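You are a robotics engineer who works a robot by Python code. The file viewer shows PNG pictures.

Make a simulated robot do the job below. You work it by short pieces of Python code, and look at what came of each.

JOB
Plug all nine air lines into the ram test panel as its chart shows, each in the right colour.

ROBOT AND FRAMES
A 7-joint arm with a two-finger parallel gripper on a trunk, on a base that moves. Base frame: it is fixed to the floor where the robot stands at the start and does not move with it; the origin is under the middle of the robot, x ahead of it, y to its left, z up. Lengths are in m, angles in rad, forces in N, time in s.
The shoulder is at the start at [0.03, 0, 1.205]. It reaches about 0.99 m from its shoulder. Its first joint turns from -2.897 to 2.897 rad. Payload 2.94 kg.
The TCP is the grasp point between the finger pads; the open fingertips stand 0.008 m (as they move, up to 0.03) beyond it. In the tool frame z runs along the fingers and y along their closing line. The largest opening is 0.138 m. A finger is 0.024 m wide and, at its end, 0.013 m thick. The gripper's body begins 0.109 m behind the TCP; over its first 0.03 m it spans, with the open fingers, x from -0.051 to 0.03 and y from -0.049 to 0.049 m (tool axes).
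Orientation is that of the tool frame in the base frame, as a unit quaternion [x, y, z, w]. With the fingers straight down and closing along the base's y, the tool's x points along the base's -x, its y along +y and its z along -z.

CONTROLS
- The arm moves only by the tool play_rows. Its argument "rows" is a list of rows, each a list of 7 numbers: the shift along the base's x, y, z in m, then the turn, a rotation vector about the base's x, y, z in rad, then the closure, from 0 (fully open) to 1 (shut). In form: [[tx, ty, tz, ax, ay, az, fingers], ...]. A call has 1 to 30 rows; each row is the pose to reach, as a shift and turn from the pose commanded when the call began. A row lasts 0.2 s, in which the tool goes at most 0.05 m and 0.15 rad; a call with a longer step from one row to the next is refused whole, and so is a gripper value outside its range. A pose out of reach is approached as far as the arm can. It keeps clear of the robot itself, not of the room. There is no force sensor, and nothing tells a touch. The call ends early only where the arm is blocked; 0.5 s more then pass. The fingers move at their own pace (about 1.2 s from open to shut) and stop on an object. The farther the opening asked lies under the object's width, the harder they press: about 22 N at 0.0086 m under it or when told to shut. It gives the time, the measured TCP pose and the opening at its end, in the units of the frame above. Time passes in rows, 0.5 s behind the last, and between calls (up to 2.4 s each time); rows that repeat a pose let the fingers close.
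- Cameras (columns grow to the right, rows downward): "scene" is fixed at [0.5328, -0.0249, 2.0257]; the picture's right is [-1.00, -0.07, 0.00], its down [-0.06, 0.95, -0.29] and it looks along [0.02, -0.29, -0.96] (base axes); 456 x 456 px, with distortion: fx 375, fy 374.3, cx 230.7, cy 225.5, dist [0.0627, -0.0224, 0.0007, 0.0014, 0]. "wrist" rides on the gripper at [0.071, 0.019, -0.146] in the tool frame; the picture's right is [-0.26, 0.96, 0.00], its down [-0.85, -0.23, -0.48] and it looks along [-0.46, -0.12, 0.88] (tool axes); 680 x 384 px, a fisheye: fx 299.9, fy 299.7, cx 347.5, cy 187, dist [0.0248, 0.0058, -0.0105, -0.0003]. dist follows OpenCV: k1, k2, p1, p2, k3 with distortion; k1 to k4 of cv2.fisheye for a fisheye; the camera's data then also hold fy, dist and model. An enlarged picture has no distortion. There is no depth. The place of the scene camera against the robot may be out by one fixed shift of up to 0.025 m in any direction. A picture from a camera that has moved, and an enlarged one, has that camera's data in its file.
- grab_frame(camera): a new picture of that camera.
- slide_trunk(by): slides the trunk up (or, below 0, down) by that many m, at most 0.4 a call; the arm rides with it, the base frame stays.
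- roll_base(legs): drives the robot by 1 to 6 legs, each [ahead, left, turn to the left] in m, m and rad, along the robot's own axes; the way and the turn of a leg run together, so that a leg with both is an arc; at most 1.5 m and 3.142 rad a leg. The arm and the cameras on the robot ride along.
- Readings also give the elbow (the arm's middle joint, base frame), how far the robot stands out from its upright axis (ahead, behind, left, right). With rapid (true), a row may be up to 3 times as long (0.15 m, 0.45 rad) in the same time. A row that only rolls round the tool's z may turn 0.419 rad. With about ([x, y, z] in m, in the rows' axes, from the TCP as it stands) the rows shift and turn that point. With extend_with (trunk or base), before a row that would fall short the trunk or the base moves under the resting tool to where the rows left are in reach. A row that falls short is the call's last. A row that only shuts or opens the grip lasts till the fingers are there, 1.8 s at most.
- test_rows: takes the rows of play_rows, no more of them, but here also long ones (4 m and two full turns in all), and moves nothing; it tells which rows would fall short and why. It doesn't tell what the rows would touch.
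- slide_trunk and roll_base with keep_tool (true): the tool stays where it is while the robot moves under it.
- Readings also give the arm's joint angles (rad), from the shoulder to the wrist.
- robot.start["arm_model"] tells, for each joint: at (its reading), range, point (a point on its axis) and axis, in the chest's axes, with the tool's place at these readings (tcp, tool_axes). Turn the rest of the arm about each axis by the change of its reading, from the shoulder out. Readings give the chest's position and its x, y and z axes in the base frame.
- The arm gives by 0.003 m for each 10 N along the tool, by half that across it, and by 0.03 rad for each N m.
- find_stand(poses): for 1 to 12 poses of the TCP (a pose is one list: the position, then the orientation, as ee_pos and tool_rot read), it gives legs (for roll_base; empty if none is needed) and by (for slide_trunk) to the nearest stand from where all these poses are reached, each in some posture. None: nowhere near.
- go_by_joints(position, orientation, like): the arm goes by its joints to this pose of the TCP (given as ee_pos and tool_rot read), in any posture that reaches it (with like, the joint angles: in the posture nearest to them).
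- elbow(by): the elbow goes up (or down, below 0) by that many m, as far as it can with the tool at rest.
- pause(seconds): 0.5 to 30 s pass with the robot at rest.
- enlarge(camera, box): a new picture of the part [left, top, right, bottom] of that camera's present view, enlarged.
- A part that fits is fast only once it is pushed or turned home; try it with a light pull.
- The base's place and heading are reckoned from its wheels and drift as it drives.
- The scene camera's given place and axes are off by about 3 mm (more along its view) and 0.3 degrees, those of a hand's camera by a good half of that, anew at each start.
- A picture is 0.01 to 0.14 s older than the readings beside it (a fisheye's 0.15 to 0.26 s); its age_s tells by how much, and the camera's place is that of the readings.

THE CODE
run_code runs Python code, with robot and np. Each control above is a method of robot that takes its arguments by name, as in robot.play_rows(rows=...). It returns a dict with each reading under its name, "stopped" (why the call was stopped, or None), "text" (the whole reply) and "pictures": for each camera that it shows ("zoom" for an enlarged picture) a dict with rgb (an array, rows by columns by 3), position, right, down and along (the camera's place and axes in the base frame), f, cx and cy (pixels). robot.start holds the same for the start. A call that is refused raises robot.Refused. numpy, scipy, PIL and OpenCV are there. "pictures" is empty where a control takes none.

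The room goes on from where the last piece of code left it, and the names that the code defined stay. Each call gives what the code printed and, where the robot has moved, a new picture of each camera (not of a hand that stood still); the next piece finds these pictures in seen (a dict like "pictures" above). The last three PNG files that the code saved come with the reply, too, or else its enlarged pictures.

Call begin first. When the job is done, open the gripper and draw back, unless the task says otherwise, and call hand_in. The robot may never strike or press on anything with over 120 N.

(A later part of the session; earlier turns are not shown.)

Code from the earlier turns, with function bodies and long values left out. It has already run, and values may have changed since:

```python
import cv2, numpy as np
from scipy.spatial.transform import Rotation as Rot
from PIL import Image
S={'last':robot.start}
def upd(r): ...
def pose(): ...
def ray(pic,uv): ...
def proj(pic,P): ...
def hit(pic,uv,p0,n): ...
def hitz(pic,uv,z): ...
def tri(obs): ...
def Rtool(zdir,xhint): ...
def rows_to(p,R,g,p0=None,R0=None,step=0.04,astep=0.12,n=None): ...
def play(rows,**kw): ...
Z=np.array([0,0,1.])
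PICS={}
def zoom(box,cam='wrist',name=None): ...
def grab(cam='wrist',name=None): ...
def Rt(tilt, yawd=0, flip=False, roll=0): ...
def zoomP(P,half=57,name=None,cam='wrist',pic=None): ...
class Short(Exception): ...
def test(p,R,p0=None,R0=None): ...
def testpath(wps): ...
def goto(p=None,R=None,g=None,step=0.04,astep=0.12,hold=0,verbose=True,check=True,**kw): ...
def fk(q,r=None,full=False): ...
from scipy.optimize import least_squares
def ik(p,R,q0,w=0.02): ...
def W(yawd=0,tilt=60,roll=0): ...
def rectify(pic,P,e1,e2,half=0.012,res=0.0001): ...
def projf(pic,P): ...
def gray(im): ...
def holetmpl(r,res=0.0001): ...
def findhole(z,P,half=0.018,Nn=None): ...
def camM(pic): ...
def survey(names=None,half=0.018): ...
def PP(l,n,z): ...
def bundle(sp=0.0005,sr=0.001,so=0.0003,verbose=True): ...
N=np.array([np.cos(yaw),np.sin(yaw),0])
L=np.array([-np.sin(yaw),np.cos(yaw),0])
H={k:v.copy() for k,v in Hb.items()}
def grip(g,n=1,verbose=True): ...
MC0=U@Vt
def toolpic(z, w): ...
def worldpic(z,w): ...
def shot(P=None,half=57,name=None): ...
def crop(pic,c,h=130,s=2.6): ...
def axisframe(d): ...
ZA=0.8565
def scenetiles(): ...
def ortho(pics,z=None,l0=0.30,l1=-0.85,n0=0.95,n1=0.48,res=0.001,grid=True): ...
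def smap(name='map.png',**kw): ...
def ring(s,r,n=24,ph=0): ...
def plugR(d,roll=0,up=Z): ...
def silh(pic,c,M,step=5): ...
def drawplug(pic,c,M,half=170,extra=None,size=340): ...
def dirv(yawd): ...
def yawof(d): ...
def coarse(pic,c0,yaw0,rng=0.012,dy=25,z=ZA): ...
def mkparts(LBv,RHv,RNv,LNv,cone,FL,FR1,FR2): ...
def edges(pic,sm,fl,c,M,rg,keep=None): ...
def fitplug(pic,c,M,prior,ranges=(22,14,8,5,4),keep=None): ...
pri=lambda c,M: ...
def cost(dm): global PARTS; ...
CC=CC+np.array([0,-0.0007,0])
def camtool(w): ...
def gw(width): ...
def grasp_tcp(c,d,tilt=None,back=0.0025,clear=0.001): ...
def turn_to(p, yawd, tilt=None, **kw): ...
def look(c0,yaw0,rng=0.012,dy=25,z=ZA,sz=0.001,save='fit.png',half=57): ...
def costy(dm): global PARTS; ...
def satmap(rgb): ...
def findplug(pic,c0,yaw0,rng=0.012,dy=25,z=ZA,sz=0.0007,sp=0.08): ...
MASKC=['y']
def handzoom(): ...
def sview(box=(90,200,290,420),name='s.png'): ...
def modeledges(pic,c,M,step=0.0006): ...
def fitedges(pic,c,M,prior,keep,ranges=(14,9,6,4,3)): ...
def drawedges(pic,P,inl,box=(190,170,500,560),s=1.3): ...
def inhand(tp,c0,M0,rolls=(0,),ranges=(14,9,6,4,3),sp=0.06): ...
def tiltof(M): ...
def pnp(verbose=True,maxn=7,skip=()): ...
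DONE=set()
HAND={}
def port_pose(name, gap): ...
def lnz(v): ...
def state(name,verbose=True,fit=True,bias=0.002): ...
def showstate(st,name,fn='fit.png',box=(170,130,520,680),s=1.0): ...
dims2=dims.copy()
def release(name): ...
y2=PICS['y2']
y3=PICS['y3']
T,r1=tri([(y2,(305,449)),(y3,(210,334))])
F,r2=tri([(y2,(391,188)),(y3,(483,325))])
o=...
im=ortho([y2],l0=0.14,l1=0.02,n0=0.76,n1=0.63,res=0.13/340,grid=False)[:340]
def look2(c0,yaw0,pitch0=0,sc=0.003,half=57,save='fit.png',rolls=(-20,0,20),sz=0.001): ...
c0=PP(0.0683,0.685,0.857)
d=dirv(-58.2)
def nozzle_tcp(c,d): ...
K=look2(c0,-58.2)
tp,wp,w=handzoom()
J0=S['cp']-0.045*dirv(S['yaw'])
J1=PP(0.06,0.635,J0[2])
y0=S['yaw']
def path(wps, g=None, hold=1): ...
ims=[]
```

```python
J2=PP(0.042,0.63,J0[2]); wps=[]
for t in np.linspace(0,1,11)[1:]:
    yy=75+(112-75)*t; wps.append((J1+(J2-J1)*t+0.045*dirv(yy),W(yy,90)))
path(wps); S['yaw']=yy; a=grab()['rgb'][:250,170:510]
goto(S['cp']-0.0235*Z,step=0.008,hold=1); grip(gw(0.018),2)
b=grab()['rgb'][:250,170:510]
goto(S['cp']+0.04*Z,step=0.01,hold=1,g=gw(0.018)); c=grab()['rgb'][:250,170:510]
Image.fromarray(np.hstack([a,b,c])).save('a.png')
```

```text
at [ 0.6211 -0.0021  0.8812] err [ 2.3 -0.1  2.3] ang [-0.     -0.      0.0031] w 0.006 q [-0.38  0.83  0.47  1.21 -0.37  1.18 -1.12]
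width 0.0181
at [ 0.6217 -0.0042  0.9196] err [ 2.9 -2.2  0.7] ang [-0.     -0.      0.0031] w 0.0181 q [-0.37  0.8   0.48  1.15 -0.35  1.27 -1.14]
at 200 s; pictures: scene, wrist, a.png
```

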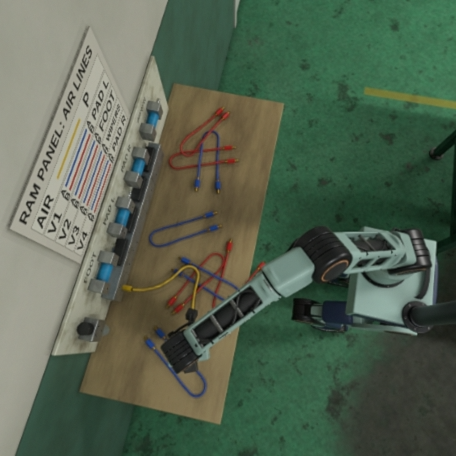

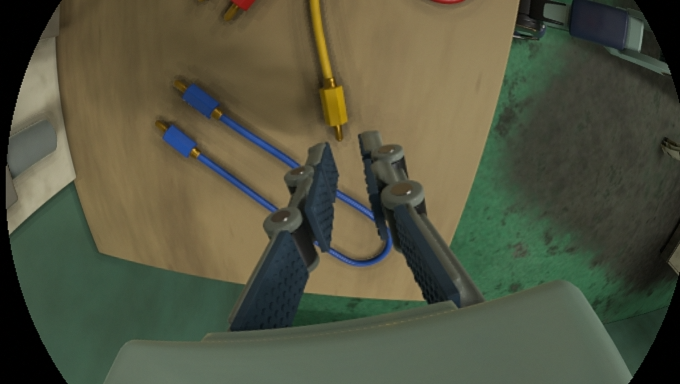

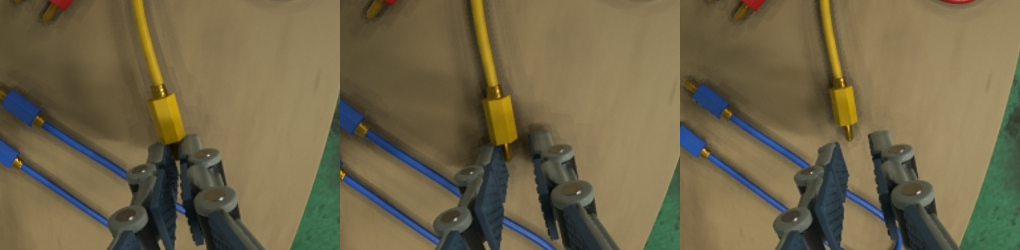

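```python
def satmap(rgb):
    f=cv2.GaussianBlur(rgb.astype(np.float32),(0,0),0.8); R_,G_,B_=f[...,0],f[...,1],f[...,2]
    o=np.clip(((G_-B_)/(G_+B_+8)-0.30)/0.14,0,1)
    if 'b' in MASKC: o=np.maximum(o,np.clip(((B_-R_)/(B_+R_+15)-0.22)/0.16,0,1))
    if 'r' in MASKC: o=np.maximum(o,np.clip(((R_-G_)/(R_+G_+15)-0.2)/0.15,0,1))
    return cv2.morphologyEx(o.astype(np.float32),cv2.MORPH_CLOSE,np.ones((3,3),np.uint8))
dims2[1]=0.00804; PARTS=mkparts(*dims2)
def coarse2(pic,c0,yaw0,rng=0.012,dy=20,z=ZA,pitch=0):
    # render the silhouette for each yaw and slide it over the colour mask
    s=4; sm=cv2.resize(satmap(pic['rgb']),None,fx=1/s,fy=1/s,interpolation=cv2.INTER_AREA); best=None; pad=70
    sm=cv2.copyMakeBorder(sm,pad,pad,pad,pad,cv2.BORDER_CONSTANT,value=0)
    c0=np.array([c0[0],c0[1],z]); u0=projf(pic,c0)
    for yw in np.arange(yaw0-dy,yaw0+dy+0.1,2.5):
        M=plugR(dirv(yw)*np.cos(np.radians(pitch))+Z*np.sin(np.radians(pitch))); hs=[cv2.convexHull((projf(pic,c0+V@M.T)/s).astype(np.float32))[:,0] for V in PARTS]
        al=np.vstack(hs); lo=np.floor(al.min(0))-7; hi=np.ceil(al.max(0))+7; T=np.zeros((int(hi[1]-lo[1]),int(hi[0]-lo[0])),np.uint8)
        for h in hs: cv2.fillConvexPoly(T,np.round((h-lo)*16).astype(np.int32),255,cv2.LINE_AA,4)
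        mk=cv2.dilate(T,cv2.getStructuringElement(cv2.MORPH_ELLIPSE,(13,13)))>0; Tf=T/255.0
        Kk=np.where(mk,Tf/Tf.sum()-(1-Tf)/((1-Tf)*mk).sum(),0).astype(np.float32)
        m=cv2.matchTemplate(sm,Kk,cv2.TM_CCORR); ys,xs=np.mgrid[:m.shape[0],:m.shape[1]]
        du=(xs-pad-lo[0])*s; dv=(ys-pad-lo[1])*s; ppm=pic['f']/np.linalg.norm(c0-pic['position']); m[np.hypot(du,dv)>rng*ppm]=-1
        k=np.unravel_index(np.argmax(m),m.shape)
        if best is None or m[k]>best[0]: best=(float(m[k]),hitz(pic,u0+[du[k],dv[k]],z),yw)
    return best
def look2(c0,yaw0,pitch0=0,rng=0.012,dy=20,half=57,save='fit.png',rolls=(-20,0,20),sz=0.001,keep=None):
    w=grab(); zp=worldpic(zoomP(np.array(c0)-0.012*dirv(yaw0),half,pic=w),w); p,R=camtool(w)
    scr,c1,yw=coarse2(zp,c0,yaw0,rng,dy,c0[2],pitch0); best=None
    for pt in sorted(set((pitch0,pitch0-5))):
      d=dirv(yw)*np.cos(np.radians(pt))+Z*np.sin(np.radians(pt))
      for ro in np.radians(rolls):
        o=fitedges(zp,c1+0.013*(d[2]-np.sin(np.radians(pitch0)))*Z*0.5,plugR(d,ro),lambda c,M:np.r_[(c-c1)/np.array([0.003,0.003,sz]),(M[:,0]-d)/0.08],keep or (lambda P,kk:np.ones(len(P),bool)))
        if best is None or o[2]['q']>best[2]['q']: best=o
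    c,M,info,(P,inl)=best; info['coarse']=round(scr,2)
    print('plug',lnz(c),'yaw',round(yawof(M[:,0]),1),'pitch/roll',np.degrees(np.arcsin(M[2,:2])).round(1),info)
    if save: Image.fromarray(drawedges(zp,P,inl,(60,60,620,620),0.7)).save(save)
    return dict(c=c,M=M,p=p,R=R,info=info,pic=zp,yaw=yaw0+(yawof(M[:,0])-yaw0+180)%360-180,pitch=float(np.degrees(np.arcsin(M[2,0]))))
def hover(l,n,yawd,col,z=ZA,h=0.04,op=0.028,pitch=0,tilt=65,**kw):
    global MASKC
    MASKC=[col]; c0=PP(l,n,z)
    turn_to(grasp_tcp(c0,dirv(yawd),tilt)+(h+0.04)*Z,yawd,tilt,g=gw(op),verbose=False)
    turn_to(grasp_tcp(c0,dirv(yawd),tilt)+h*Z,yawd,tilt,hold=2,step=0.02,verbose=False)
    return look2(c0,yawd,pitch,**kw)
w=shot(); T=hitz(w,(340,141),ZA); F=hitz(w,(330,78),ZA); print(lnz(T),lnz(F),yawof(T-F))
d=(T-F)/np.linalg.norm(T-F); c=T-0.014*d
K=hover(c@L,c@N,yawof(d),'y')
```

```text
[0.0853 0.6224 0.8565] [0.0402 0.6346 0.8565] 105.10118468558271
plug [0.0736 0.6268 0.8586] yaw 105.9 pitch/roll [-0.4  1.6] {'n': 303, 'inl': 286, 'noz': (42, 44), 'q': 0.94, 'coarse': 0.83}
at 202 s; pictures: scene, wrist, fit.png
```

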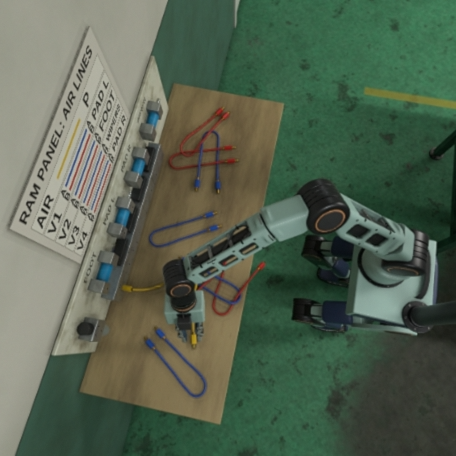

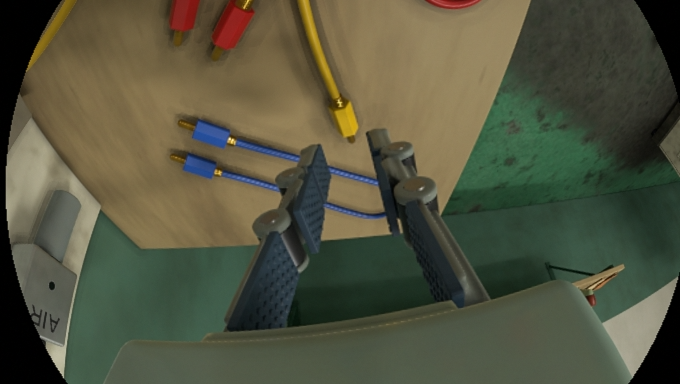

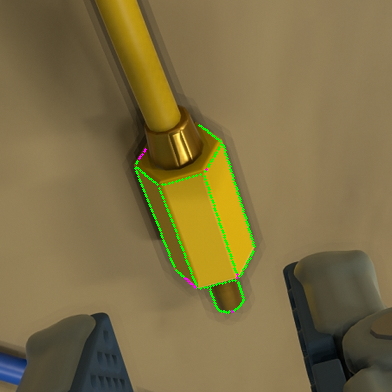

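```python
def take(K,lift=0.03,tilt=None,back=0.0025,clear=0.001):
    if tilt is None: tilt=float(np.clip(65-K['pitch'],60,85))
    tg=grasp_tcp(K['c'],K['M'][:,0],tilt,back,clear); dlt=tg-K['p']
    turn_to(S['cp']+dlt+0.012*Z,K['yaw'],tilt,step=0.015,verbose=False)
    goto(S['cp']-0.012*Z,step=0.006,hold=1,verbose=False)
    grip(gw(0.019),1,False); r=grip(1.0,2,False)
    Rm=W(K['yaw'],tilt).as_matrix(); c0=Rm.T@(K['c']-tg); M0=Rm.T@K['M']; c0[1]=0
    goto(S['cp']+lift*Z,step=0.01,hold=1,verbose=False)
    tp,wp,w=handzoom(); wd=S['last']['gripper_width']
    d=M0[:,0].copy(); d[1]=0; M00=plugR(d,0,up=np.array([0,0,-1.]))
    c,M,info,(P,inl)=inhand(tp,c0,M00,rolls=np.radians([-20,-8,0,8,20,30]))
    print('width',wd,'expected',(c0*1000).round(1),round(tiltof(M0),1),'fit',(c*1000).round(1),round(tiltof(M),1),'roll',np.degrees(np.arcsin(M[1,2])).round(1),info)
    HAND.update(c=c,M=M); Image.fromarray(drawedges(tp,P,inl,s=1.0)).save('hand.png')
def align(name,gap=0.010,far=0.045):
    p,R=port_pose(name,far); goto(p,R,step=0.015,astep=0.08,hold=1,verbose=False); S['yaw']=0; S['tilt']=tiltof(HAND['M'])
    st=state(name,bias=0); 
    if st['info']['q']>0.7: HAND.update(c=st['c'],M=st['M'])
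    dR=Rot.align_vectors([N],[st['ax']])[0]
    piv=st['tip']; newp=piv+dR.apply(st['pw']-piv)+(H[name]-gap*N-piv)
    goto(S['cp']+newp-st['pw'],dR*S['cR'],step=0.008,hold=2,verbose=False)
    st=state(name,bias=0); showstate(st,name); return st
take(K)
turn_to(PP(0.085,0.68,0.97),50,65,step=0.012,astep=0.06,verbose=False)
turn_to(PP(0.088,0.75,0.997),0,65,step=0.012,astep=0.06,verbose=False)
st=align('AIR')
```

```text
width 0.016 expected [-12.6   0.   33.7] 65.0 fit [-11.3  -0.4  32.2] 65.4 roll 1.3 {'n': 192, 'inl': 172, 'noz': (37, 41), 'q': 0.89}
  pnp ['FA', 'FB', 'LA', 'V1A', 'V1B', 'V2A', 'V2B'] [ 0.4 -0.2 -1.3 -0.9 -1.1  2.6] cost 6.4
  AIR: face-port [ -0.5 -42.9   0.4] tip-port [ -0.  -28.9   0.5] yaw/pitch 1.8 0.4 hand [-11.3   0.1  32.7] 65.8 {'n': 192, 'inl': 135, 'noz': (31, 42), 'q': 0.7} cmd-true [ 1.  -1.9 -0.8]
Traceback (most recent call last):
  File "code47", line 26, in <module>
    st=align('AIR')
  File "code47", line 21, in align
    goto(S['cp']+newp-st['pw'],dR*S['cR'],step=0.008,hold=2,verbose=False)
    ~~~~^^^^^^^^^^^^^^^^^^^^^^^^^^^^^^^^^^^^^^^^^^^^^^^^^^^^^^^^^^^^^^^^^^
  File "code9", line 27, in goto
    S['cp'],S['cR']=pose(); raise Short(r['text'])
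                            ^^^^^^^^^^^^^^^^^^^^^^
Short: time_s: 216.0
ee_pos: [0.8119, -0.0257, 0.9974]
tool_rot: [0.07, 0.975, -0.015, 0.21]
gripper_width: 0.016
joint angles: [-0.583, 1.196, -0.106, 0.166, -0.12, 1.421, 0.55]
elbow: [0.3958, -0.1471, 1.1379]
out of reach, approached as far as the arm can: row 3 (row 3: the arm is stretched; short by 0.007 m and 0.017 rad)
joints allow a turn about the tool's z of: [2.443, -3.491]
trunk travel left (down, up): [-0.255, 0.198]
robot x, y, heading: [0.0523, -0.2852, -0.148]
stands out: [0.738, 0.283, 0.419, 0.283]
chest position: [0.0491, -0.2836, 1.0386]
chest axes: [[0.9886, -0.1508, 0.0003], [0.1508, 0.9886, 0.0002], [-0.0004, -0.0001, 1.0]]
at 216 s; pictures: scene, wrist, hand.png
```

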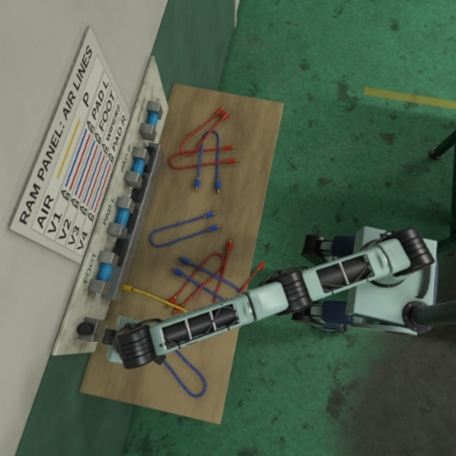

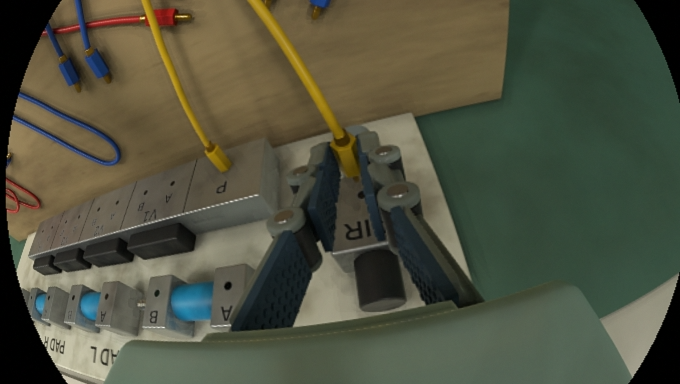

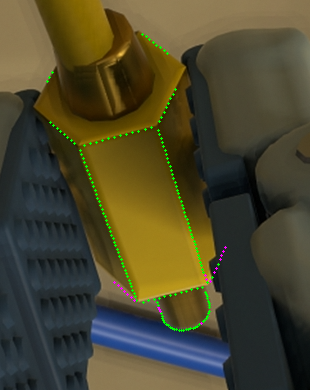

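```python
r=upd(robot.pause(seconds=0.5)); S['cp'],S['cR']=pose()
goto(S['cp']-0.04*N,step=0.01,verbose=False)
r=upd(robot.slide_trunk(by=0.08,keep_tool=True))
r=upd(robot.roll_base(legs=[[0.0,0.12,0.0]],keep_tool=True)); print(r['text'])
r=upd(robot.pause(seconds=0.5)); S['cp'],S['cR']=pose()
pw,Rw,w=pnp()
```

```text
time_s: 222.9
ee_pos: [0.7733, -0.0158, 0.9966]
tool_rot: [0.07, 0.975, -0.012, 0.21]
gripper_width: 0.016
joint angles: [-0.496, 0.705, -0.096, 1.323, -0.152, 0.733, 0.522]
elbow: [0.3439, -0.081, 1.3695]
trunk travel left (down, up): [-0.335, 0.118]
robot x, y, heading: [0.0686, -0.1587, -0.148]
stands out: [0.698, 0.283, 0.298, 0.283]
chest position: [0.0683, -0.1622, 1.1152]
chest axes: [[0.9887, -0.1499, 0.0], [0.1499, 0.9887, 0.0002], [0.0, -0.0002, 1.0]]
  pnp ['FB', 'V1A', 'V1B', 'V2A', 'V2B'] [ 0.1 -1.1 -0.7 -0.6 -0.6  0.3] cost 1.3
at 223 s; pictures: scene, wrist, 663_zoom.png, 664_zoom.png, 665_zoom.png
```

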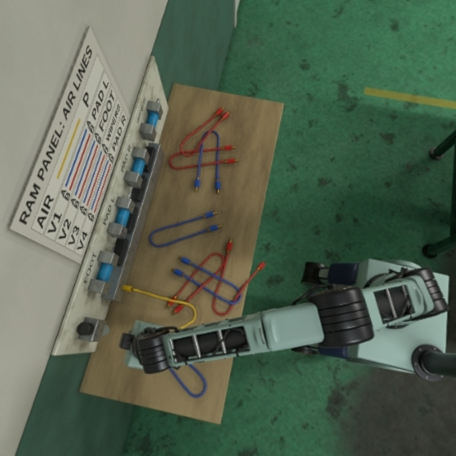

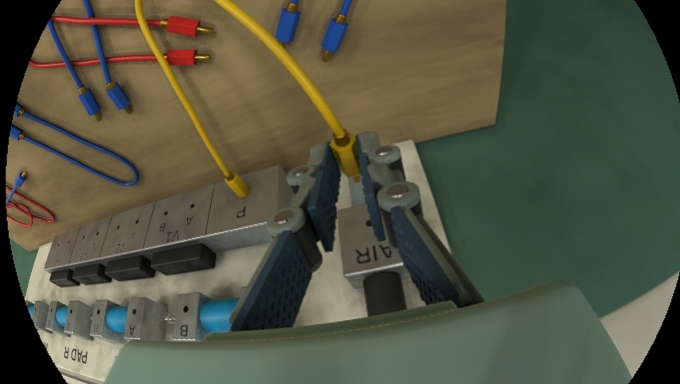

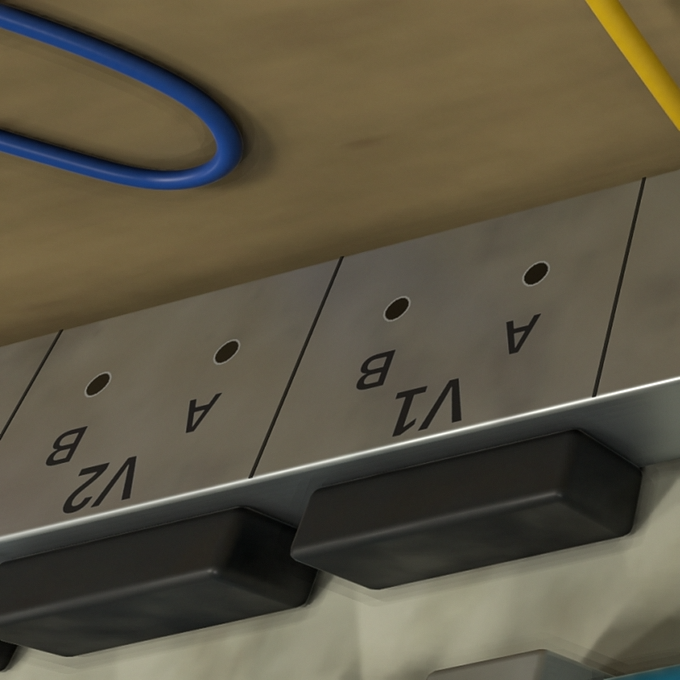

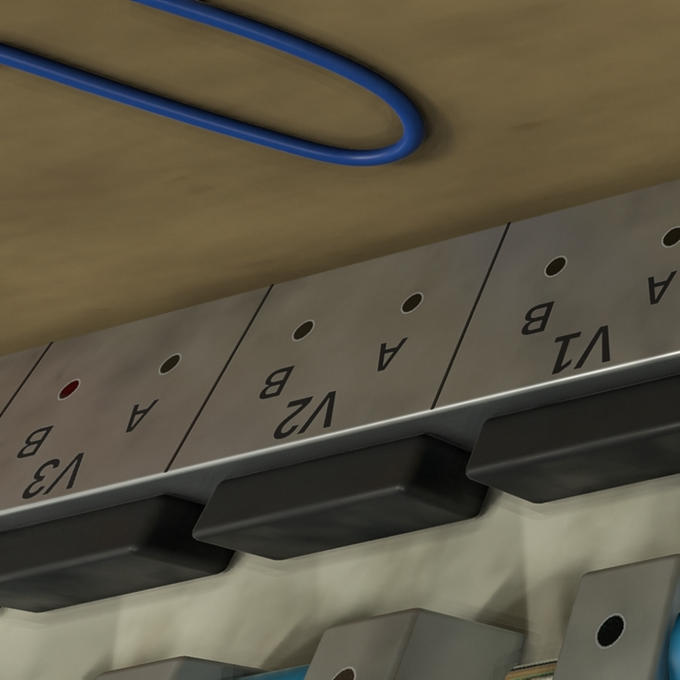

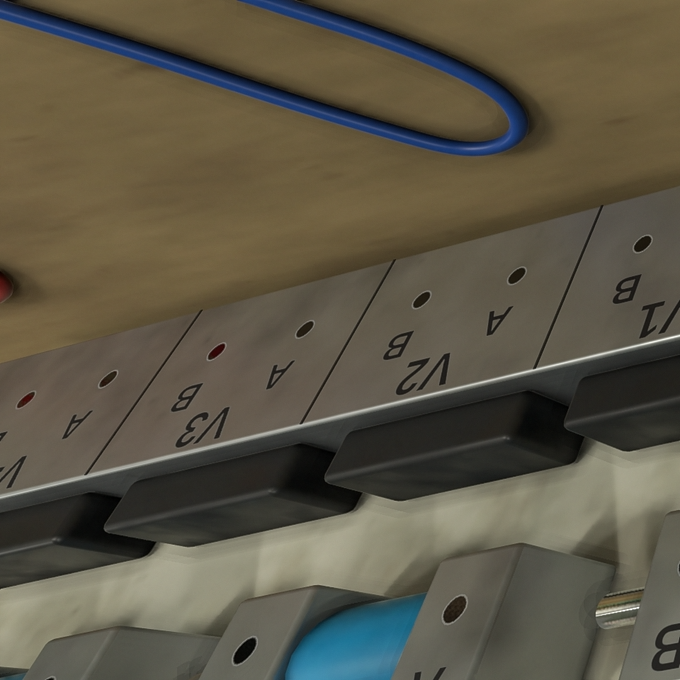

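```python
def state(name,verbose=True,fit=True,bias=0.0,noz=True):
    pw,Rw,w=pnp(verbose=False)
    z=zoom([293,100,407,214]); tp=toolpic(z,w); out=dict(pw=pw,Rw=Rw,tp=tp)
    c,M,info,(P,inl)=inhand(tp,HAND['c'],HAND['M'],noz=noz)
    out.update(P=P,inl=inl,info=info,shift=c-HAND['c'])
    cw=pw+Rw@c; ax=Rw@M[:,0]; tip=cw+0.014*ax
    out.update(c=c,M=M,cw=cw,ax=ax,tip=tip,lag=lnz(S['cp']-pw),face=lnz(cw-H[name]))
    if verbose: print(f'  {name}: face',(out['face']*1000).round(1),'tip',(lnz(tip-H[name])*1000).round(1),'y/p',round(yawof(ax),1),round(np.degrees(np.arcsin(ax[2])),1),'hand',(c*1000).round(1),round(tiltof(M),1),'q',info['q'],info['noz'],'lag',(out['lag']*1000).round(1),S['pnp'])
    return out
def inhand(tp,c0,M0,rolls=(0,),ranges=(14,9,6,4,3),sp=0.06,noz=True):
    best=None
    for ro in rolls:
        def pri(c,M):
            mid=c-0.016*M[:,0]; dd=mid-(c0-0.016*M0[:,0])
            return np.array([mid[1]/0.0004,M[1,0]/0.015,dd@M0[:,0]/0.002,dd@M0[:,2]/0.001,(M[:,0]@M0[:,2])/sp])
        keep=lambda P,kk:((kk==1)&noz)|((kk==0)&(P[:,1]<0.0052)&(P[:,1]>-0.0072))
        o=fitedges(tp,c0,M0@Rot.from_rotvec([ro,0,0]).as_matrix(),pri,keep,ranges)
        if best is None or o[2]['q']>best[2]['q']: best=o
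    return best
FEAT={}
def findfeat(z,P,T,half=0.007):
    h=T.shape[0]//2; res=0.00015
    g=gray(rectify(z,P,-L,-Z,half=half+h*res,res=res)); m=cv2.matchTemplate(g,T,cv2.TM_CCOEFF_NORMED); _,mx,_,(x,y)=cv2.minMaxLoc(m)
    if not(0<x<m.shape[1]-1 and 0<y<m.shape[0]-1): return None,0
    dx=0.5*(m[y,x-1]-m[y,x+1])/(m[y,x-1]-2*m[y,x]+m[y,x+1]); dy=0.5*(m[y-1,x]-m[y+1,x])/(m[y-1,x]-2*m[y,x]+m[y+1,x]); n=g.shape[0]//2
    return P+(-L)*(x+dx+h-n)*res+(-Z)*(y+dy+h-n)*res,mx
def hidden(u,v):
    return v>335-(u-340)*0.17-8 and 100<u<620
def pnp(verbose=True,maxn=8,skip=(),sp=0.0012):
    w=grab(); wp=worldpic(w,w); obs=[]; cand=[]
    for n,P in [(n,P) for n,P in H.items() if n not in DONE]+[(n,v[0]) for n,v in FEAT.items()]:
        u,v=proj(wp,P); d=P-wp['position']; dist=np.linalg.norm(d)
        if 40<u<640 and 15<v<360 and dist<0.5 and d@N/dist>0.3 and not hidden(u,v): cand.append((dist,n,P))
    for _,n,P in sorted(cand,key=lambda x:x[0]):
        z=worldpic(zoomP(P,pic=w),w)
        if n in H: Q,s_,r=findhole(z,P,0.012); ok=s_>0.93
        else: Q,s_=findfeat(z,P,FEAT[n][1]); ok=s_>0.9
        if Q is not None and ok:
            d=Q-z['position']; obs.append((n,d/np.linalg.norm(d),P))
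        if len(obs)>=maxn: break
    C0=wp['position']
    def f(x):
        out=[]
        for n,d,P in obs:
            e=P-(C0+x[:3]); e/=np.linalg.norm(e); out.append((e-Rot.from_rotvec(x[3:]).apply(d))/(0.0003 if n in H else 0.0005))
        return np.r_[np.ravel(out),x[:3]/sp,x[3:]/0.003]
    s=least_squares(f,np.zeros(6),x_scale=1e-3); dR=Rot.from_rotvec(s.x[3:]).as_matrix()
    Rw=dR@camM(w)@MC0.T; pw=C0+s.x[:3]-Rw@CC; S['pnp']=(len(obs),round(float(s.cost),1)); S['pnpx']=s.x
    if verbose: print('  pnp',[o[0] for o in obs],(s.x*1000).round(1),'cost',round(s.cost,1))
    return pw,Rw,w
st=align('AIR')
```

```text
AIR: face [ -0.9 -45.5   0.3] tip [ -0.5 -31.5   0.3] y/p 1.4 0.1 hand [-10.9   0.2  31.8] 65.7 q 0.79 (30, 42) lag [ 1.3 -0.2 -0.1] (8, 3.8)
  AIR: face [  0.6 -24.3  -0.7] tip [  0.6 -10.3  -0.7] y/p 0.0 -0.1 hand [-10.7   0.1  31.5] 65.5 q 0.82 (32, 42) lag [ 0.7 -0.1  0.7] (6, 2.2)
at 225 s; pictures: scene, wrist, fit.png
```

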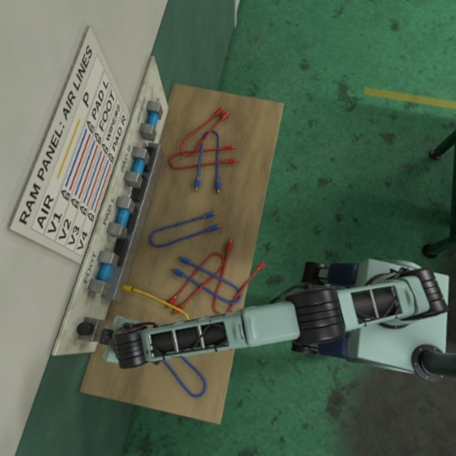

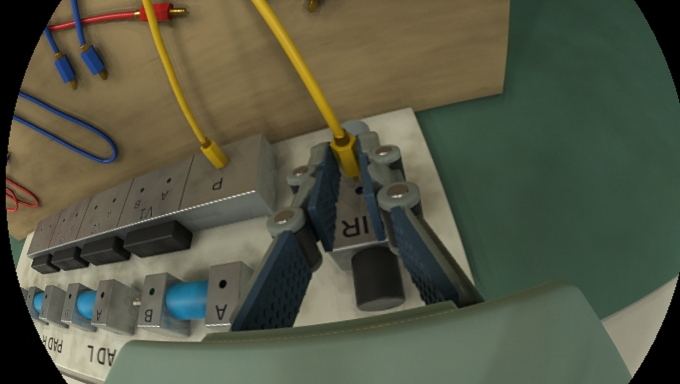

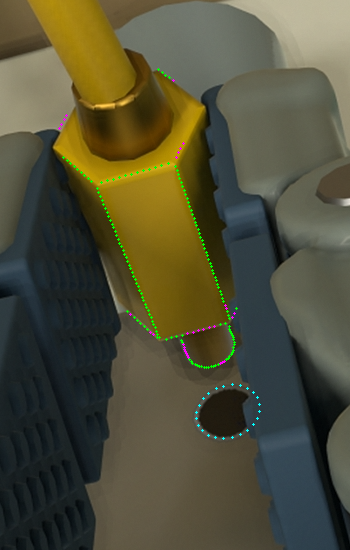

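```python
def insert(name,st,over=0.0036):
    ims=[]
    goto(S['cp']+(H[name]-0.0025*N-st['tip']),step=0.004,hold=2,verbose=False)
    st=state(name); ims.append(showstate(st,name,None,box=(200,150,470,600))); lag0=st['lag'].copy()
    e=H[name]-st['tip']; dn=e@N; e=e-N*dn
    if np.linalg.norm(e)>0.0025 or st['info']['q']<0.55:
        Image.fromarray(np.hstack(ims)).save('fit.png'); raise Short('poor alignment')
    if np.linalg.norm(e)>0.0004: goto(S['cp']+e*0.8,hold=1,verbose=False)
    goto(S['cp']+N*(dn+0.0055),step=0.002,hold=2,verbose=False)
    c0=st['c']; st=state(name,noz=False); ims.append(showstate(st,name,None,box=(200,150,470,600)))
    if st['face'][1]<-0.0108 or abs(tiltof(st['M'])-tiltof(HAND['M']))>6:
        Image.fromarray(np.hstack(ims)).save('fit.png'); raise Short('nozzle did not enter')
    side=(st['lag']-lag0); corr=-(side[0]*L+side[2]*Z)*0.6
    goto(S['cp']+corr+N*(-st['face'][1]-(st['lag']-lag0)[1]+over),step=0.002,hold=2,verbose=False)
    st=state(name,noz=False)
    for k in range(2):
        if st['face'][1]>-0.0012 and k>0: break
        f0=st['face'][1]; goto(S['cp']+N*0.0012,step=0.002,hold=2,verbose=False); st=state(name,noz=False)
    ims.append(showstate(st,name,None,box=(200,150,470,600))); Image.fromarray(np.hstack(ims)).save('fit.png')
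    if st['face'][1]<-0.0015: raise Short('not home')
    f0=st['face'][1]; side=st['lag']-lag0
    goto(S['cp']-N*(side[1]+0.002)-(side[0]*L+side[2]*Z)*0.5,step=0.002,hold=2,verbose=False)
    st=state(name,noz=False); pulled=(st['lag']-lag0)[1]
    print(f'  pull: hand aim {pulled*1000:.1f} mm, plug moved {(st["face"][1]-f0)*1000:.1f} mm')
    if st['face'][1]<f0-0.0008: raise Short('came out on pulling')
    goto(S['cp']-N*pulled,hold=1,verbose=False)
    return st
st=insert('AIR',st)
```

```text
AIR: face [ -1.2 -16.3   0.7] tip [-1.2 -2.3  0.8] y/p -0.1 0.4 hand [-10.9  -0.   31.5] 66.0 q 0.9 (42, 42) lag [ 1.8 -0.1  0.2] (7, 2.7)
  AIR: face [ -0.  -10.1   0.4] tip [0.  3.9 0.8] y/p 0.1 1.6 hand [-11.1  -0.   31.1] 67.3 q 0.89 (0, 0) lag [1.6 1.5 0.2] (6, 2.7)
  AIR: face [-0.1 -0.8  0.3] tip [-0.2 13.2  0.3] y/p -0.4 0.1 hand [-10.8  -0.2  31.3] 66.4 q 0.91 (0, 0) lag [ 1.5  3.8 -0.2] (7, 2.9)
  AIR: face [-0.1 -0.9  0.4] tip [-0.2 13.1  0.4] y/p -0.4 -0.0 hand [-10.7  -0.2  31.2] 66.3 q 0.91 (0, 0) lag [ 1.6  4.9 -0.2] (7, 2.9)
  AIR: face [-0.1 -0.9  0.4] tip [-0.2 13.1  0.5] y/p -0.1 0.7 hand [-10.8  -0.1  31.2] 66.3 q 0.89 (0, 0) lag [ 1.9 -1.7  0.3] (7, 4.1)
  pull: hand aim -1.6 mm, plug moved 0.0 mm
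at 233 s; pictures: scene, wrist, fit.png
```

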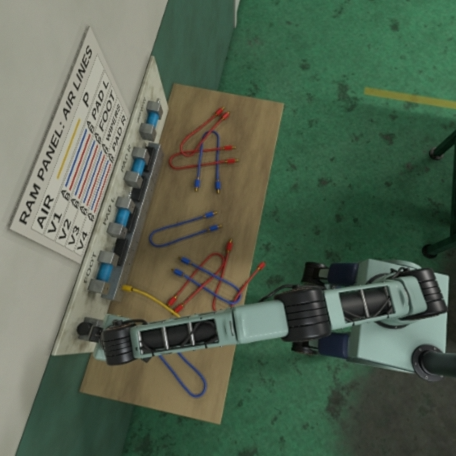

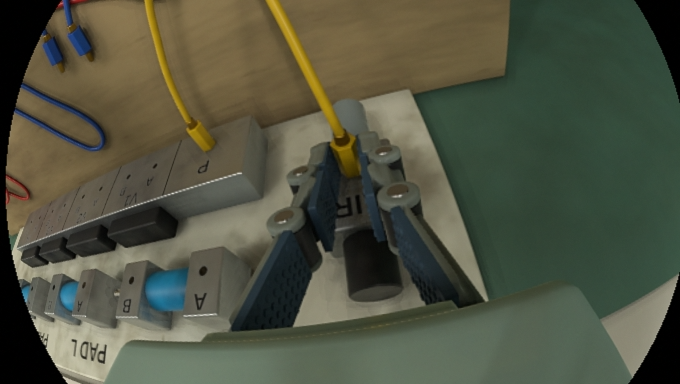

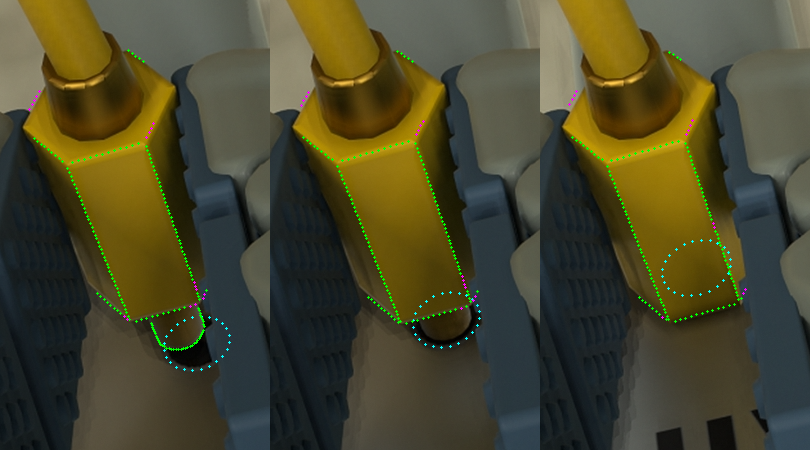

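```python
def gapof(st):
    v=st['Rw']@(st['c']-CC); v=lnz(v/np.linalg.norm(v)); f=st['face']; t=-(f[0]*v[0]+f[2]*v[2])/(v[0]**2+v[2]**2)
    return -(f[1]+t*v[1])
print('gap',gapof(st))
grip(gw(0.022),2); goto(S['cp']-0.0035*N,hold=1,verbose=False); grip(1.0,2)
HAND['c']=HAND['c']+st['Rw'].T@(0.0035*N)
st=state('AIR',noz=False); HAND.update(c=st['c'],M=st['M']); print('gap',gapof(st))
goto(S['cp']+0.004*N,step=0.002,hold=2,verbose=False); st=state('AIR',noz=False); print('gap',gapof(st)); showstate(st,'AIR')
goto(S['cp']-0.0065*N,step=0.002,hold=2,verbose=False); st=state('AIR',noz=False); print('gap',gapof(st))
goto(S['cp']+0.0025*N,hold=1,verbose=False)
```

```text
gap 0.0004632353370150369
width 0.022
width 0.0161
  AIR: face [-0.3 -0.8  0.2] tip [-0.1 13.2  0.3] y/p 0.7 0.5 hand [-13.4   0.2  32.7] 66.2 q 0.91 (0, 0) lag [ 2.3 -0.8  0.2] (7, 6.4)
gap 0.0005790116152909815
  AIR: face [-0.3 -0.9  0.4] tip [-0.2 13.1  0.4] y/p 0.4 -0.1 hand [-13.3   0.2  32.5] 66.2 q 0.92 (0, 0) lag [ 2.2  3.  -0.1] (7, 2.3)
gap 0.0004739986492752875
  AIR: face [-0.1 -0.7  0.5] tip [ 0.  13.3  0.8] y/p 0.6 1.3 hand [-13.5   0.2  32.4] 66.8 q 0.94 (0, 0) lag [ 2.1 -3.2  0.3] (7, 3.4)
gap 0.00015074789653721015
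at 238 s; pictures: scene, wrist, fit.png
```

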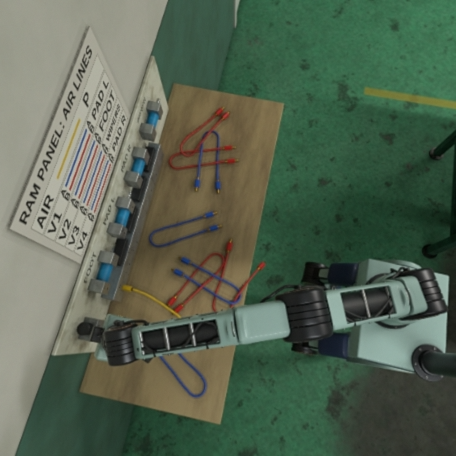

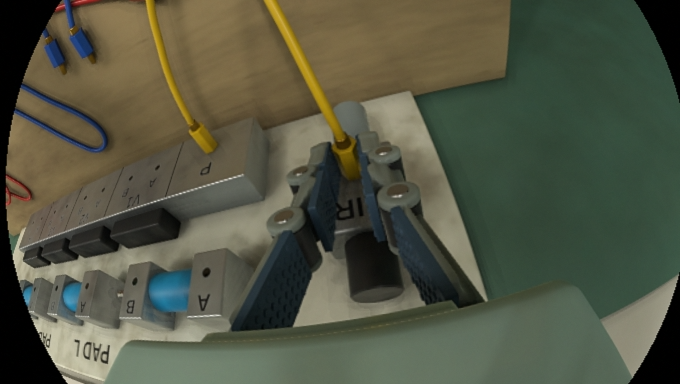

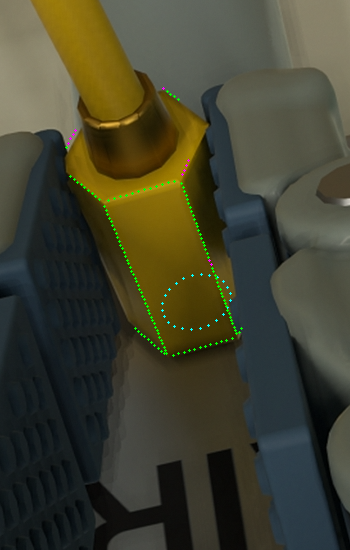

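```python
release('AIR'); S['tilt']=66; S['yaw']=0
def learn(names):
    w=grab(); wp=worldpic(w,w); got=[]
    for n in names:
        if n+'_l' in FEAT or n in DONE: continue
        P=H[n]+Z*(0.0215 if n[0]=='V' else 0.0215); u,v=proj(wp,P)
        if not(50<u<630 and 30<v<300): continue
        z=worldpic(zoomP(H[n]+0.01*Z,pic=w),w); Q,s_,r=findhole(z,H[n],0.012)
        if Q is None or s_<0.95: continue
        im=rectify(z,Q+(P-H[n]),-L,-Z,half=0.0105,res=0.00015); CAND.setdefault(n,[]).append((P,im)); got.append(n)
    print(got)
CAND={}
for l in (-0.055,-0.21,-0.365):
    turn_to(PP(l,0.76,1.075),0,60,hold=2,verbose=False); learn([n for n in H if abs(H[n]@L-l)<0.115])
rows=[]
for n,v in CAND.items():
    for P,im in v:
        im=im.copy(); cv2.putText(im,n,(2,12),0,0.45,(255,255,0),1); rows.append(im)
while len(rows)%8: rows.append(np.zeros_like(rows[0]))
Image.fromarray(np.vstack([np.hstack(rows[i:i+8]) for i in range(0,len(rows),8)])).save('a.png')
```

```text
['V1A', 'V1B']
['FB', 'V1A', 'V1B', 'V2A', 'V2B', 'V3A']
['V2B', 'V3A', 'V3B', 'V4A', 'V4B']
at 245 s; pictures: scene, wrist, a.png
```

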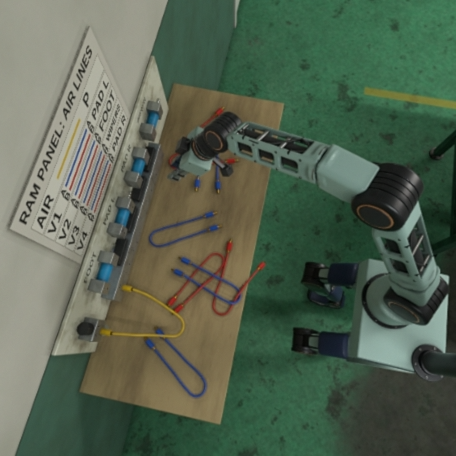

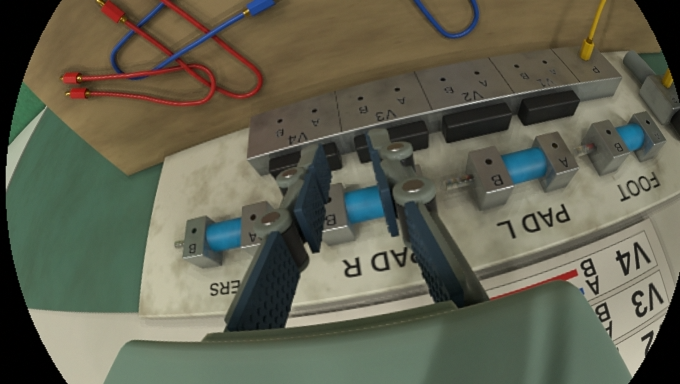

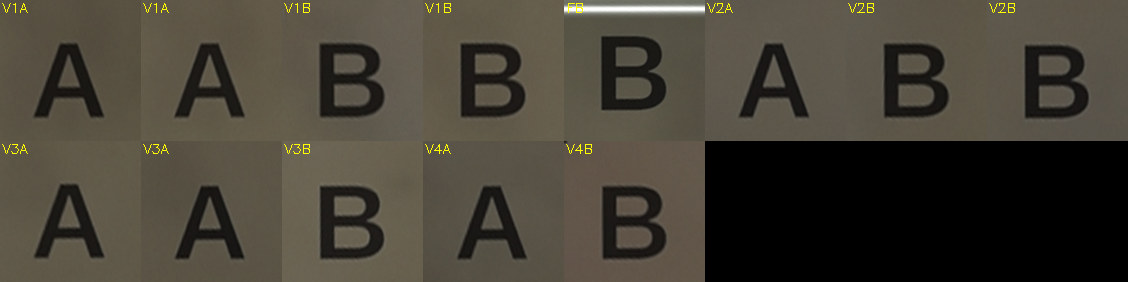

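```python
TA=np.mean([gray(im) for n,v in CAND.items() if n[0]=='V' and n[-1]=='A' for P,im in v],0)[33:128,23:118].astype(np.float32)
TB=np.mean([gray(im) for n,v in CAND.items() if n[0]=='V' and n[-1]=='B' for P,im in v],0)[33:128,23:118].astype(np.float32)
m=cv2.matchTemplate(gray(CAND['FB'][0][1]),TB,cv2.TM_CCOEFF_NORMED); print(cv2.minMaxLoc(m))
for n in H:
    if n in('AIR','P'): continue
    FEAT[n+'_l']=(H[n]+Z*(0.020 if n[0]=='V' else 0.021),TA if n[-1]=='A' else TB)
pnp(maxn=20)
def park():
    turn_to(PP(S['cp']@L,min(S['cp']@N,0.70),1.12),0,75,verbose=False)
    turn_to(PP(-0.55,0.45,1.14),0,85,verbose=False,hold=1)
park(); im=smap()
```

```text
(-0.1607053130865097, 0.9840624928474426, (38, 37), (23, 25))
  pnp ['LB_l', 'LB', 'WA', 'LA_l', 'LA', 'WB_l', 'V3B_l', 'V3A_l', 'V4A_l', 'WB', 'V2B_l', 'V3B', 'V4B_l', 'V3A', 'V4A', 'V2B', 'V2A_l', 'FB_l', 'V4B', 'FB'] [-1.4 -1.5  0.2  1.3  1.2 -0.3] cost 3.9
at 248 s; pictures: scene, wrist, map.png
```

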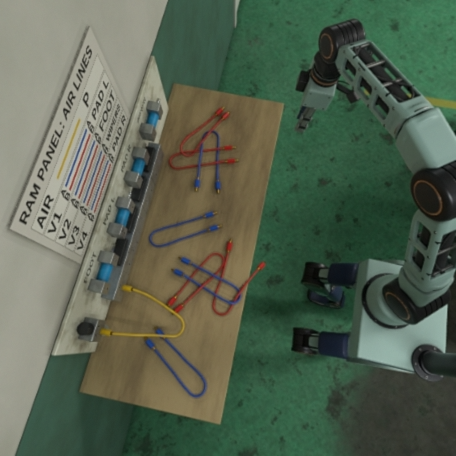

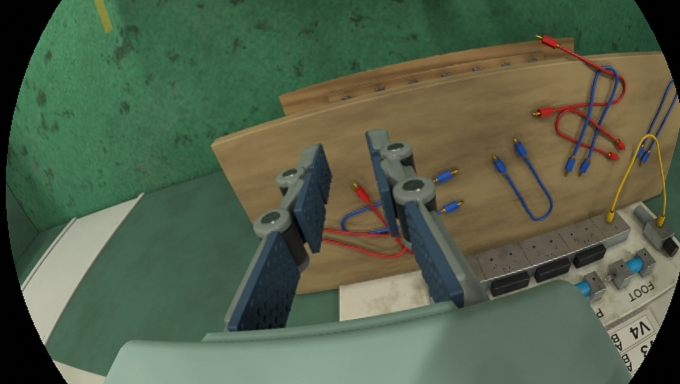

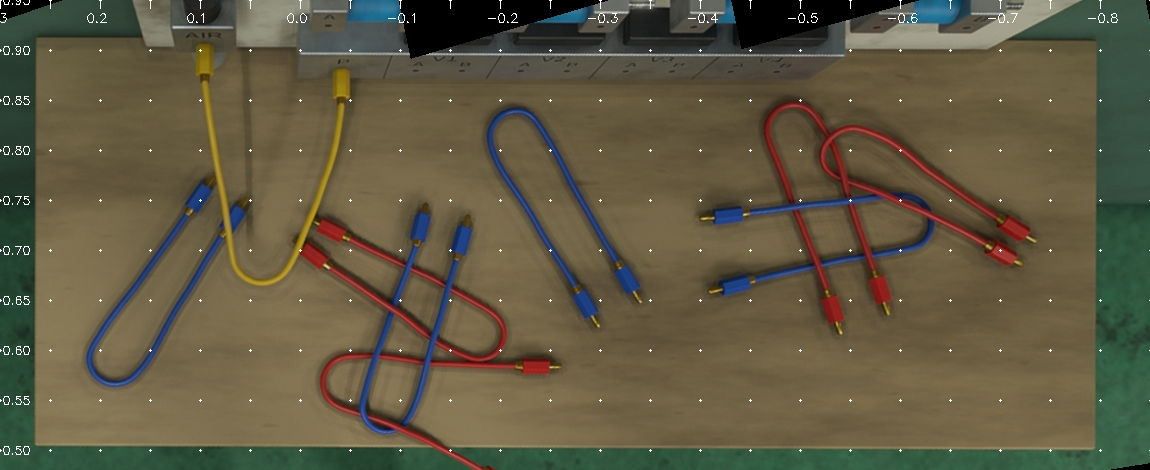

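```python
def flipzoom(P,half,name):
    o=shot(P,half); PICS[name]=o; return o
turn_to(PP(-0.5,0.76,1.06),0,85,g=0.0,hold=2,verbose=False)
o=flipzoom(PP(-0.57,0.75,ZA),95,'pr'); b=ortho([o],l0=-0.42,l1=-0.72,n0=0.88,n1=0.6,res=0.0005,z=0.858)
turn_to(PP(-0.11,0.66,1.06),0,88,hold=2,verbose=False)
o=flipzoom(PP(-0.11,0.61,ZA),115,'pl'); a=ortho([o],l0=0.03,l1=-0.27,n0=0.76,n1=0.48,res=0.0005,z=0.858)
Image.fromarray(np.hstack([a[:559],b[:559]])).save('a.png')
```

```text
Traceback (most recent call last):
  File "code54", line 4, in <module>
    turn_to(PP(-0.5,0.76,1.06),0,85,g=0.0,hold=2,verbose=False)
    ~~~~~~~^^^^^^^^^^^^^^^^^^^^^^^^^^^^^^^^^^^^^^^^^^^^^^^^^^^^
  File "code24", line 20, in turn_to
    r=goto(p0+(p-p0)*i/k,W(yy,tt),hold=hold if i==k else 0,verbose=vb and i==k,**kw); S['yaw']=yy; S['tilt']=tt
  File "code9", line 18, in goto
    if 'every row is in reach' not in t: raise Short('test: '+t)
                                         ^^^^^^^^^^^^^^^^^^^^^^^
Short: test: would fall short: row 1 (row 1: the arm is stretched; short by 0.041 m and 0.0 rad; no clear posture reaches the last pose from here; it does with the base 0.1 m ahead and 0.0 to the left; it does with the tool turned by [-0.07, -0.524, 0.0] rad about the base axes; with extend_with the robot looks for a place from which the rows are in reach)
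at 248 s; pictures: scene, wrist
```

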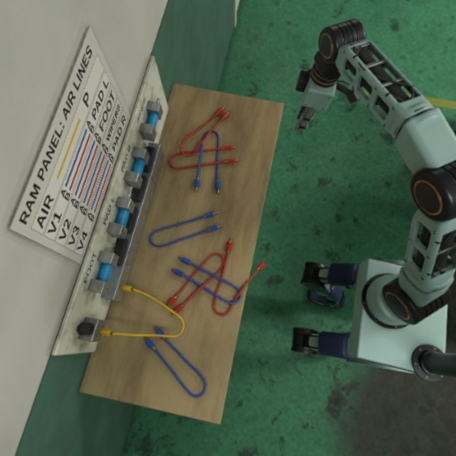

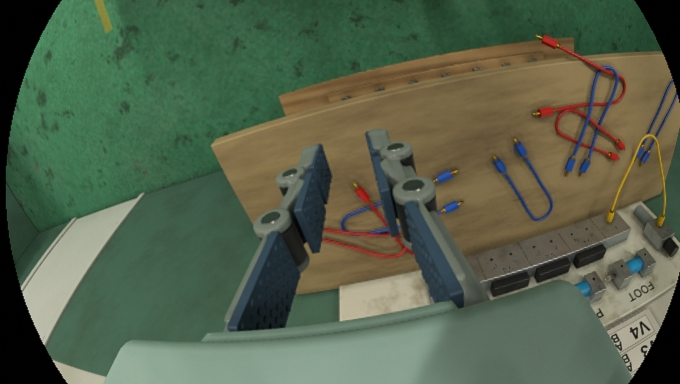

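```python
turn_to(PP(-0.11,0.65,1.04),0,88,g=0.0,hold=2,verbose=False)
o=flipzoom(PP(-0.11,0.61,ZA),125,'pl'); a=ortho([o],l0=0.03,l1=-0.29,n0=0.76,n1=0.44,res=0.0005,z=0.858)
Image.fromarray(a).save('a.png')
```

```text
at 251 s; pictures: scene, wrist, a.png
```

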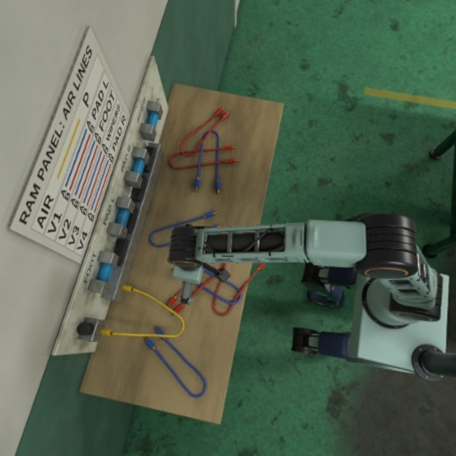

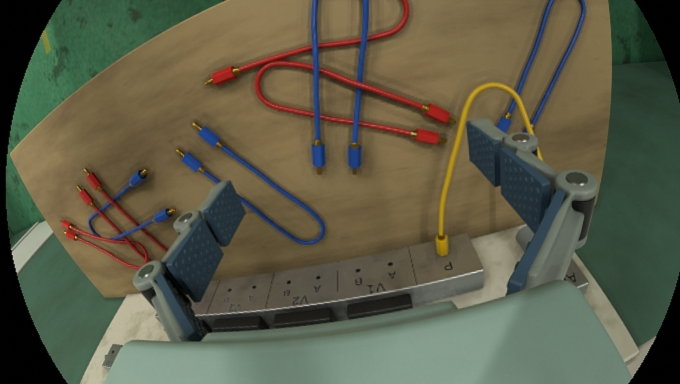

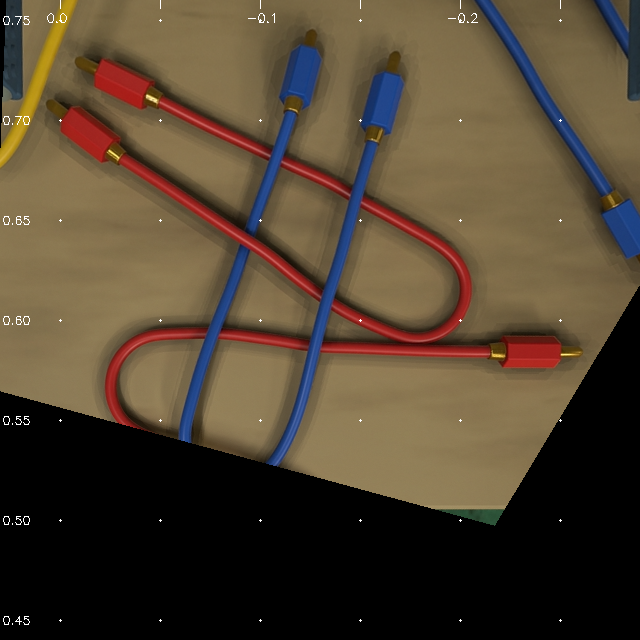

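```python
turn_to(PP(-0.06,0.66,1.02),52,70,g=gw(0.022),verbose=False)
K=hover(-0.003,0.702,52,'r',op=0.022,h=0.045)
```

```text
plug [-0.0038  0.7022  0.8555] yaw 52.7 pitch/roll [ 1.  -4.4] {'n': 305, 'inl': 271, 'noz': (37, 48), 'q': 0.85, 'coarse': 0.83}
at 255 s; pictures: scene, wrist, fit.png
```

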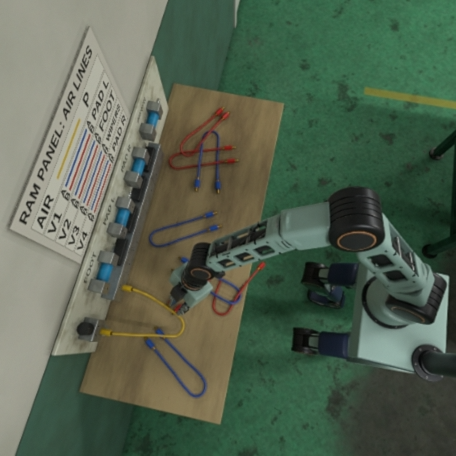

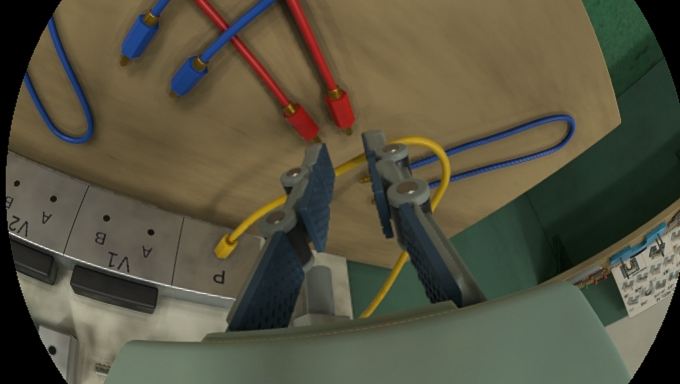

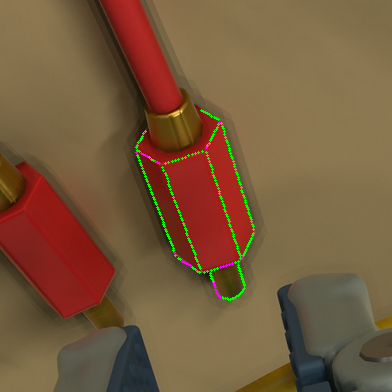

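```python
take(K,lift=0.017,back=0.004)
goto(S['cp']-0.025*L+0.008*Z,step=0.008,verbose=False)
turn_to(PP(-0.085,0.715,0.945),25,65,step=0.01,astep=0.05,verbose=False)
a=grab()['rgb']
turn_to(PP(-0.15,0.75,0.95),0,65,step=0.01,astep=0.05,hold=2,verbose=False)
Image.fromarray(a[:200]).save('a.png')
```

```text
width 0.016 expected [-13.6   0.   34.8] 65.0 fit [-14.4  -0.2  35.1] 63.8 roll 3.0 {'n': 179, 'inl': 153, 'noz': (35, 38), 'q': 0.84}
at 265 s; pictures: scene, wrist, hand.png, a.png
```

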